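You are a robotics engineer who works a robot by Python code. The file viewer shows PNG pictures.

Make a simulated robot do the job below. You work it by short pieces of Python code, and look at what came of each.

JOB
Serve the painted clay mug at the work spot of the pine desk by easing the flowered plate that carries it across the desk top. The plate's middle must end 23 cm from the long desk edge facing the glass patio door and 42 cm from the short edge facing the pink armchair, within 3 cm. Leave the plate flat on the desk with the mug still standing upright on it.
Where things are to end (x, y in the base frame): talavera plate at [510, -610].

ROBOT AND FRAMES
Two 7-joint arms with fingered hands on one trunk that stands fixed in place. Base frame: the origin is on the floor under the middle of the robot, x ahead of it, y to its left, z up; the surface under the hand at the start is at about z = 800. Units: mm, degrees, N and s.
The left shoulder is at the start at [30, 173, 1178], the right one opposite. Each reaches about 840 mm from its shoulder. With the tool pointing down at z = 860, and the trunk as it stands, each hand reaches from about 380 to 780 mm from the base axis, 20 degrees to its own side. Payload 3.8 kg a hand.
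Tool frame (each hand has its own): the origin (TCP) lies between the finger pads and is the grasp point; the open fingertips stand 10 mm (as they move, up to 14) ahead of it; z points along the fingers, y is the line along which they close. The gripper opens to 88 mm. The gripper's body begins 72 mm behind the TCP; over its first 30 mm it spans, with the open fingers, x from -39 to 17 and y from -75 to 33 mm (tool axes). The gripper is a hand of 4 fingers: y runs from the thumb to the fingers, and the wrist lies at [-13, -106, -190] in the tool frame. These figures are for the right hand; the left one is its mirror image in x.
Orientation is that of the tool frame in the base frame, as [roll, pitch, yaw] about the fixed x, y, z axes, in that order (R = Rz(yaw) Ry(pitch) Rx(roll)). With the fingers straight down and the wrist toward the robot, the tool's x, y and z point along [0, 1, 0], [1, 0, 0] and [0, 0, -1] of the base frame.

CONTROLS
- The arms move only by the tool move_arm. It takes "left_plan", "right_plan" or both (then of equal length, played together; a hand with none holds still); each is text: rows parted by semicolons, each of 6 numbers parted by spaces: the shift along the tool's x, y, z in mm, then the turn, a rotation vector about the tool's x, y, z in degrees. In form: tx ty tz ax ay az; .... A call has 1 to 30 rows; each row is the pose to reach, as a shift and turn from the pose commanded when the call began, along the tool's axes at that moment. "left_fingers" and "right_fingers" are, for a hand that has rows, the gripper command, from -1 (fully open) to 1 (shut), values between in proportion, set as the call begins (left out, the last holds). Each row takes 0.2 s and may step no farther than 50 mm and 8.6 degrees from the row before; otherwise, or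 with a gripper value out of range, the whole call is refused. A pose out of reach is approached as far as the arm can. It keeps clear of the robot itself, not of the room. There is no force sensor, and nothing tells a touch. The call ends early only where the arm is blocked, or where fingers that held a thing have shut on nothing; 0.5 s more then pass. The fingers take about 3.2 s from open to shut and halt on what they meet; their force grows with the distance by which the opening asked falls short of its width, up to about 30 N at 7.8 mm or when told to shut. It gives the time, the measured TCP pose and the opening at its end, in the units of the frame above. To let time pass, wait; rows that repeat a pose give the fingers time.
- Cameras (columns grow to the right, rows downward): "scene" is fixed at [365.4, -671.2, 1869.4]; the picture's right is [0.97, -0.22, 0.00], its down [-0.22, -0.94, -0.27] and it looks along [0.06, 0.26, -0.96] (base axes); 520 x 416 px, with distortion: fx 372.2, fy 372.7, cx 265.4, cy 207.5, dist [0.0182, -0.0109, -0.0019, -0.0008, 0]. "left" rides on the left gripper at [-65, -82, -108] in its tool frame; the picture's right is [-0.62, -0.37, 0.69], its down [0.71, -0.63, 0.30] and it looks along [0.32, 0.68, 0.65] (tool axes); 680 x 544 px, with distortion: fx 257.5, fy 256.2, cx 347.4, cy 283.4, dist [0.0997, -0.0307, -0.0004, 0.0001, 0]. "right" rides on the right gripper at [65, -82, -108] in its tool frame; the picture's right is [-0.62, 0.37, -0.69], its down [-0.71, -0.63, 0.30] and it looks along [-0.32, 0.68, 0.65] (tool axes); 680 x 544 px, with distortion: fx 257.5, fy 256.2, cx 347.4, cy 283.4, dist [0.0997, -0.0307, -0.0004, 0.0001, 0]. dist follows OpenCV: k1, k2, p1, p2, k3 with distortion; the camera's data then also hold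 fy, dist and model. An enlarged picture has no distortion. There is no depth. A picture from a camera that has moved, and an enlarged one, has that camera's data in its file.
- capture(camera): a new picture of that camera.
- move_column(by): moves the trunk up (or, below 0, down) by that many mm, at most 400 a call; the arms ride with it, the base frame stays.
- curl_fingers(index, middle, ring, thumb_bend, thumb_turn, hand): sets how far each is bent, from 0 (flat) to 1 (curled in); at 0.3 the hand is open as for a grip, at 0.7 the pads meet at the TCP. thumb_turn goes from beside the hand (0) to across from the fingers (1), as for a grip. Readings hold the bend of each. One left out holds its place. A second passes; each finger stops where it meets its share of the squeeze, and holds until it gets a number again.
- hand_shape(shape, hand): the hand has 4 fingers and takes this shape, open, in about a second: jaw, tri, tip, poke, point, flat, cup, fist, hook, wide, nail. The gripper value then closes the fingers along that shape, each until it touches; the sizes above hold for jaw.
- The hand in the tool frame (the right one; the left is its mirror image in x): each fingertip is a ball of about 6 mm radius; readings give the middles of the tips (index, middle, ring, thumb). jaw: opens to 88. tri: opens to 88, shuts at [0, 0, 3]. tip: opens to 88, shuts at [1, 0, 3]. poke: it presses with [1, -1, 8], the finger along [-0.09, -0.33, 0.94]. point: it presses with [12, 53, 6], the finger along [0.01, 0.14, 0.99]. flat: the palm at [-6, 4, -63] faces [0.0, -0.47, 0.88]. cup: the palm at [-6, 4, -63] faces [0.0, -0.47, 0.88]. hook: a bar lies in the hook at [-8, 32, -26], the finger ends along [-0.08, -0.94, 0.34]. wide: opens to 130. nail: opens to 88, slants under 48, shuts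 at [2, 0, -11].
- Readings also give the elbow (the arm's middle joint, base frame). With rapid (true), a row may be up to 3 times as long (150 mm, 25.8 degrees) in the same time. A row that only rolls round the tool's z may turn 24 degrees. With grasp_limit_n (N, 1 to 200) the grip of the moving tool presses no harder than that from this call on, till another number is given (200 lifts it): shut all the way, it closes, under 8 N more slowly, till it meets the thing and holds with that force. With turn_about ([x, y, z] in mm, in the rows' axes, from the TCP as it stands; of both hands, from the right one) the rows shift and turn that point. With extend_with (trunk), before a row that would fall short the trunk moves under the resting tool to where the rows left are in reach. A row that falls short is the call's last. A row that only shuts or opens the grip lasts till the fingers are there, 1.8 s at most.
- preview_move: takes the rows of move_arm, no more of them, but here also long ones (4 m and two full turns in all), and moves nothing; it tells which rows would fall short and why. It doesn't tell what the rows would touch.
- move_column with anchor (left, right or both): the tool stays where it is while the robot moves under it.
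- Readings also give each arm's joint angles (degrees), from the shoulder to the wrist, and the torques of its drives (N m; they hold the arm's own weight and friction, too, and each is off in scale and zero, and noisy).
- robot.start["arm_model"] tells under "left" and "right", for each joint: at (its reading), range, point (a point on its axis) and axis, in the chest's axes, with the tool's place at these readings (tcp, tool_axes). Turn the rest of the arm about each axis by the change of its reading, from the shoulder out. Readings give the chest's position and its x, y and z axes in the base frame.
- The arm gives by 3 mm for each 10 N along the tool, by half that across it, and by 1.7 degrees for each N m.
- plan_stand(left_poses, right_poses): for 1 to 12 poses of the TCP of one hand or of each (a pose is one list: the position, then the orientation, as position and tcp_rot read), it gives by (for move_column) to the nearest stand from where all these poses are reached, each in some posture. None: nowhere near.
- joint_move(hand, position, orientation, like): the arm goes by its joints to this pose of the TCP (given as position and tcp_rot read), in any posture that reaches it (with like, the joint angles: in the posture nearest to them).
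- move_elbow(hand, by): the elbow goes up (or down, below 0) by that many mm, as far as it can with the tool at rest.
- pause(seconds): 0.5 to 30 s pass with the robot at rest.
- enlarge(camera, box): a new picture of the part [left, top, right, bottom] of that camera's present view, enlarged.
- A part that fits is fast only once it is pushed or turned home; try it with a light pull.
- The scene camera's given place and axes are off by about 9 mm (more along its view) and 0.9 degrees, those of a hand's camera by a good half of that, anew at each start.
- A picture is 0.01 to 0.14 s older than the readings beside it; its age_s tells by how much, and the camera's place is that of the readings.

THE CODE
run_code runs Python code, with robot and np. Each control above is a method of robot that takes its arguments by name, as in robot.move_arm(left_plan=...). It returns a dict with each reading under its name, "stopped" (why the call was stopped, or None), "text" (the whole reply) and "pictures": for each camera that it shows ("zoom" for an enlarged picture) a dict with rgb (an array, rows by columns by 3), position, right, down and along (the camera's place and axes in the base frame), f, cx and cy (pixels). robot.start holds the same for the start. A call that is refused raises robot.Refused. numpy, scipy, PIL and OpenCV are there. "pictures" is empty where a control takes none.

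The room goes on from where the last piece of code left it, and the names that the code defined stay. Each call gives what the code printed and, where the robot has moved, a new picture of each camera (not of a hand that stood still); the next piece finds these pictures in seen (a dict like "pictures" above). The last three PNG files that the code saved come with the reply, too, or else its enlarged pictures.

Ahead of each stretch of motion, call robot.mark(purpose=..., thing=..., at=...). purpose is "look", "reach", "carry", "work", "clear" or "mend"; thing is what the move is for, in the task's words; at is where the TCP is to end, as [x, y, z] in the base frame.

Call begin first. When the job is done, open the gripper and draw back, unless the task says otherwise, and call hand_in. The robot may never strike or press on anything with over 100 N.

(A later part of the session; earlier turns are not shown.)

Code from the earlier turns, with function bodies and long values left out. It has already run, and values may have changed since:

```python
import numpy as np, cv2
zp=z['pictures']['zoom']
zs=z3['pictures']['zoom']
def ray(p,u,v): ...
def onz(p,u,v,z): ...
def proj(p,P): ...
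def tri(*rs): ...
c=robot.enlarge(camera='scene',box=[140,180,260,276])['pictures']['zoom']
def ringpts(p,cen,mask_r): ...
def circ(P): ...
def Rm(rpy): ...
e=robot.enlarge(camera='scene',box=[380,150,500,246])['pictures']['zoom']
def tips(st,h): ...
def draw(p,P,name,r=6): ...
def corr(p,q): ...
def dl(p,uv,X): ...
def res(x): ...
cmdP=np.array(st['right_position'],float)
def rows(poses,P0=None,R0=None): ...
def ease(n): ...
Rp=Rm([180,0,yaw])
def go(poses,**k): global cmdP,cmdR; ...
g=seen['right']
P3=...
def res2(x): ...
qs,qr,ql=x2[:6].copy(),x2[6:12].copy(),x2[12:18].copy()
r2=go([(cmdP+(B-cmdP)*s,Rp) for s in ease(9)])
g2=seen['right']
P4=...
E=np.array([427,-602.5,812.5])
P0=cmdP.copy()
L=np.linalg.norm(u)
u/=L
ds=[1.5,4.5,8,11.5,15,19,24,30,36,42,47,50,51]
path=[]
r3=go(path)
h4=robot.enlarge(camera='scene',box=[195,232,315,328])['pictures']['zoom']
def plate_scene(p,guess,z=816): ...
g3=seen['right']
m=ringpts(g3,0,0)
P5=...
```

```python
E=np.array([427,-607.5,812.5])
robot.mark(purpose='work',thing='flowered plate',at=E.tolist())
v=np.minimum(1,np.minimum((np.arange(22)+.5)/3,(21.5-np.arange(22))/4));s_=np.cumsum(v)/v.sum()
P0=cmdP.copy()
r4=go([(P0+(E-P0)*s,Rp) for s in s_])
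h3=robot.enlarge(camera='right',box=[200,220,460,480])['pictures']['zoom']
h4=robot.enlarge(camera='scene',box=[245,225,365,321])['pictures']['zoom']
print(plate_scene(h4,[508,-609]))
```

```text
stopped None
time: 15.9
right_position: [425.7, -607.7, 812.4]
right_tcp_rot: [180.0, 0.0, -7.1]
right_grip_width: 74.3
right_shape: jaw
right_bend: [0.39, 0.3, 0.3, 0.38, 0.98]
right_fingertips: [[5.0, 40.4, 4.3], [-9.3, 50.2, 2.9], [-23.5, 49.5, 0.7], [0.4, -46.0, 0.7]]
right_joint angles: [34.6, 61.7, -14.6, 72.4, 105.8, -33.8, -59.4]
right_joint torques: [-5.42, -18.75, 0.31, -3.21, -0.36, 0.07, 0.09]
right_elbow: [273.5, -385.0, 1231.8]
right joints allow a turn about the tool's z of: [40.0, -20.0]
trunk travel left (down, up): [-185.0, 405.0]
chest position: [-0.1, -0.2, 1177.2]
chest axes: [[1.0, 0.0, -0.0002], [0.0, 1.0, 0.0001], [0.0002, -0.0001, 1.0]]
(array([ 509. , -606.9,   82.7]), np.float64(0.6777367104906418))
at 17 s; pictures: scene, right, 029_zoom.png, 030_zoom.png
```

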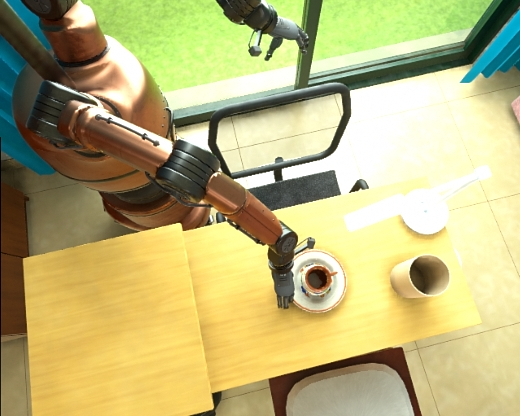

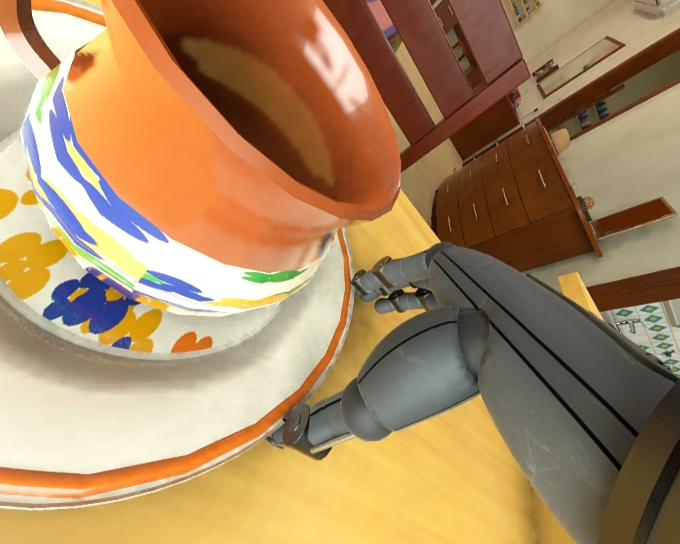

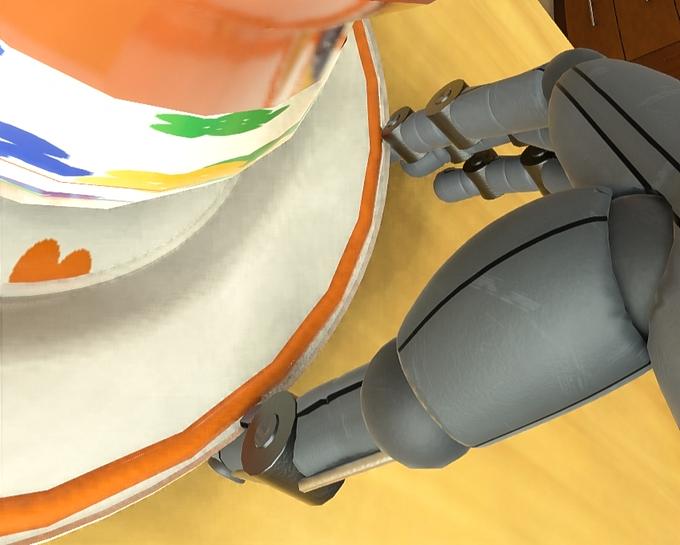

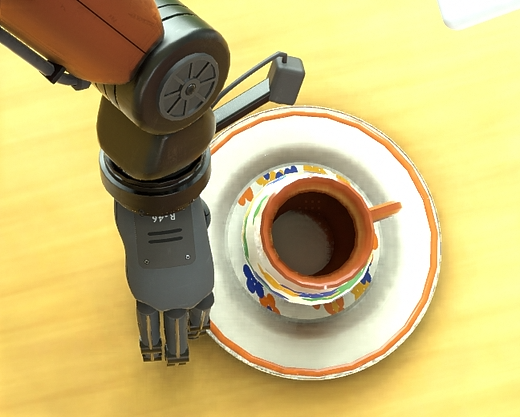

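```python
P0=cmdP.copy()
off=[(-3,0,0),(-10,.5,0),(-20,1,.5),(-32,2,4),(-44,4,16),(-53,7,38),(-59,11,68),(-63,15,100),(-66,19,130),(-68,22,152),(-69,24,164),(-69,24,168)]
robot.mark(purpose='clear',thing='flowered plate',at=(P0+off[-1]).tolist())
r5=go([(P0+o,Rp) for o in off])
h4=robot.enlarge(camera='scene',box=[260,235,375,327])['pictures']['zoom']
pc,_=plate_scene(h4,[508,-609]);print(pc)
C1=onz(corr(e,qs),199,111,800);C2=onz(corr(zs,qs),484,275,800);C0=onz(corr(c,qs),190,223,800)
def dline(P,A,B):
    t=(B-A)[:2];t/=np.linalg.norm(t);w=P[:2]-A[:2];return abs(t[0]*w[1]-t[1]*w[0])
print('to long edge',dline(pc,C0,C1),'to short edge',dline(pc,C1,C2))
```

```text
stopped None
time: 19.7
right_position: [356.3, -581.9, 982.5]
right_tcp_rot: [-180.0, -0.1, -7.3]
right_grip_width: 82.8
right_shape: jaw
right_bend: [0.3, 0.3, 0.3, 0.34, 0.97]
right_fingertips: [[4.7, 48.8, 1.4], [-9.3, 50.2, 2.9], [-23.5, 49.5, 0.7], [-0.5, -49.6, 1.1]]
right_joint angles: [26.5, 29.7, -19.2, 102.3, 105.1, -35.5, -62.9]
right_joint torques: [-3.17, -14.38, 0.79, -3.36, -0.22, -0.14, 0.01]
right_elbow: [192.6, -353.2, 1392.5]
right joints allow a turn about the tool's z of: [110.0, -200.0]
trunk travel left (down, up): [-185.0, 405.0]
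chest position: [0.1, -0.3, 1177.6]
chest axes: [[1.0, 0.0, -0.0003], [0.0, 1.0, 0.0002], [0.0003, -0.0002, 1.0]]
[ 509.  -606.9   82.9]
to long edge 228.74021271335556 to short edge 414.38051353473935
at 20 s; pictures: scene, right, 033_zoom.png
```

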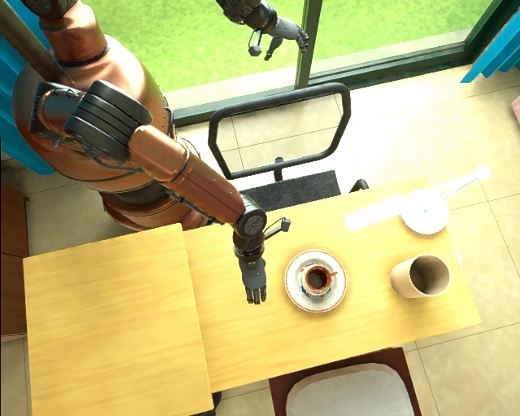

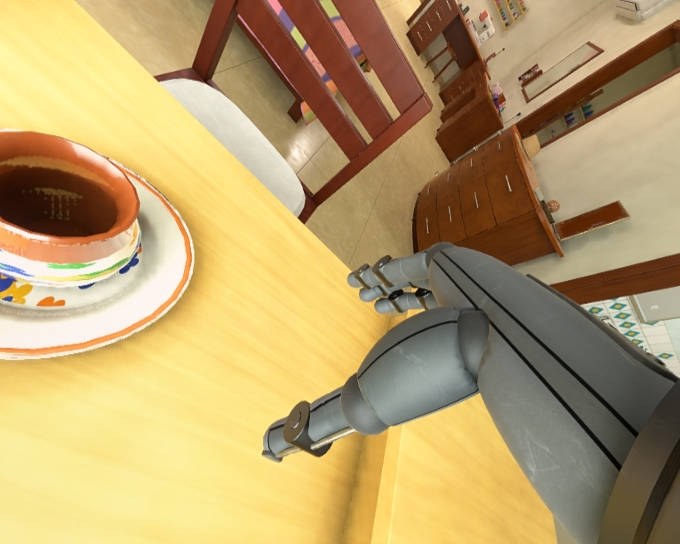

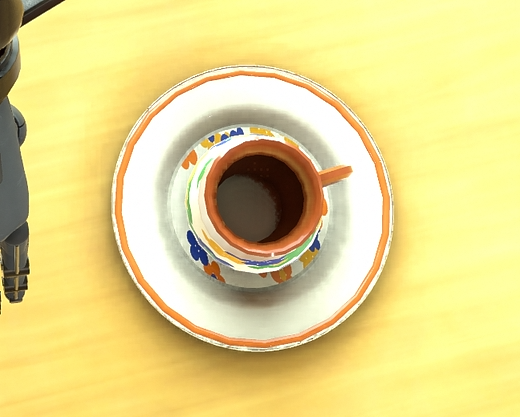

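Request:
hand_in()

```text
Handed in.
```

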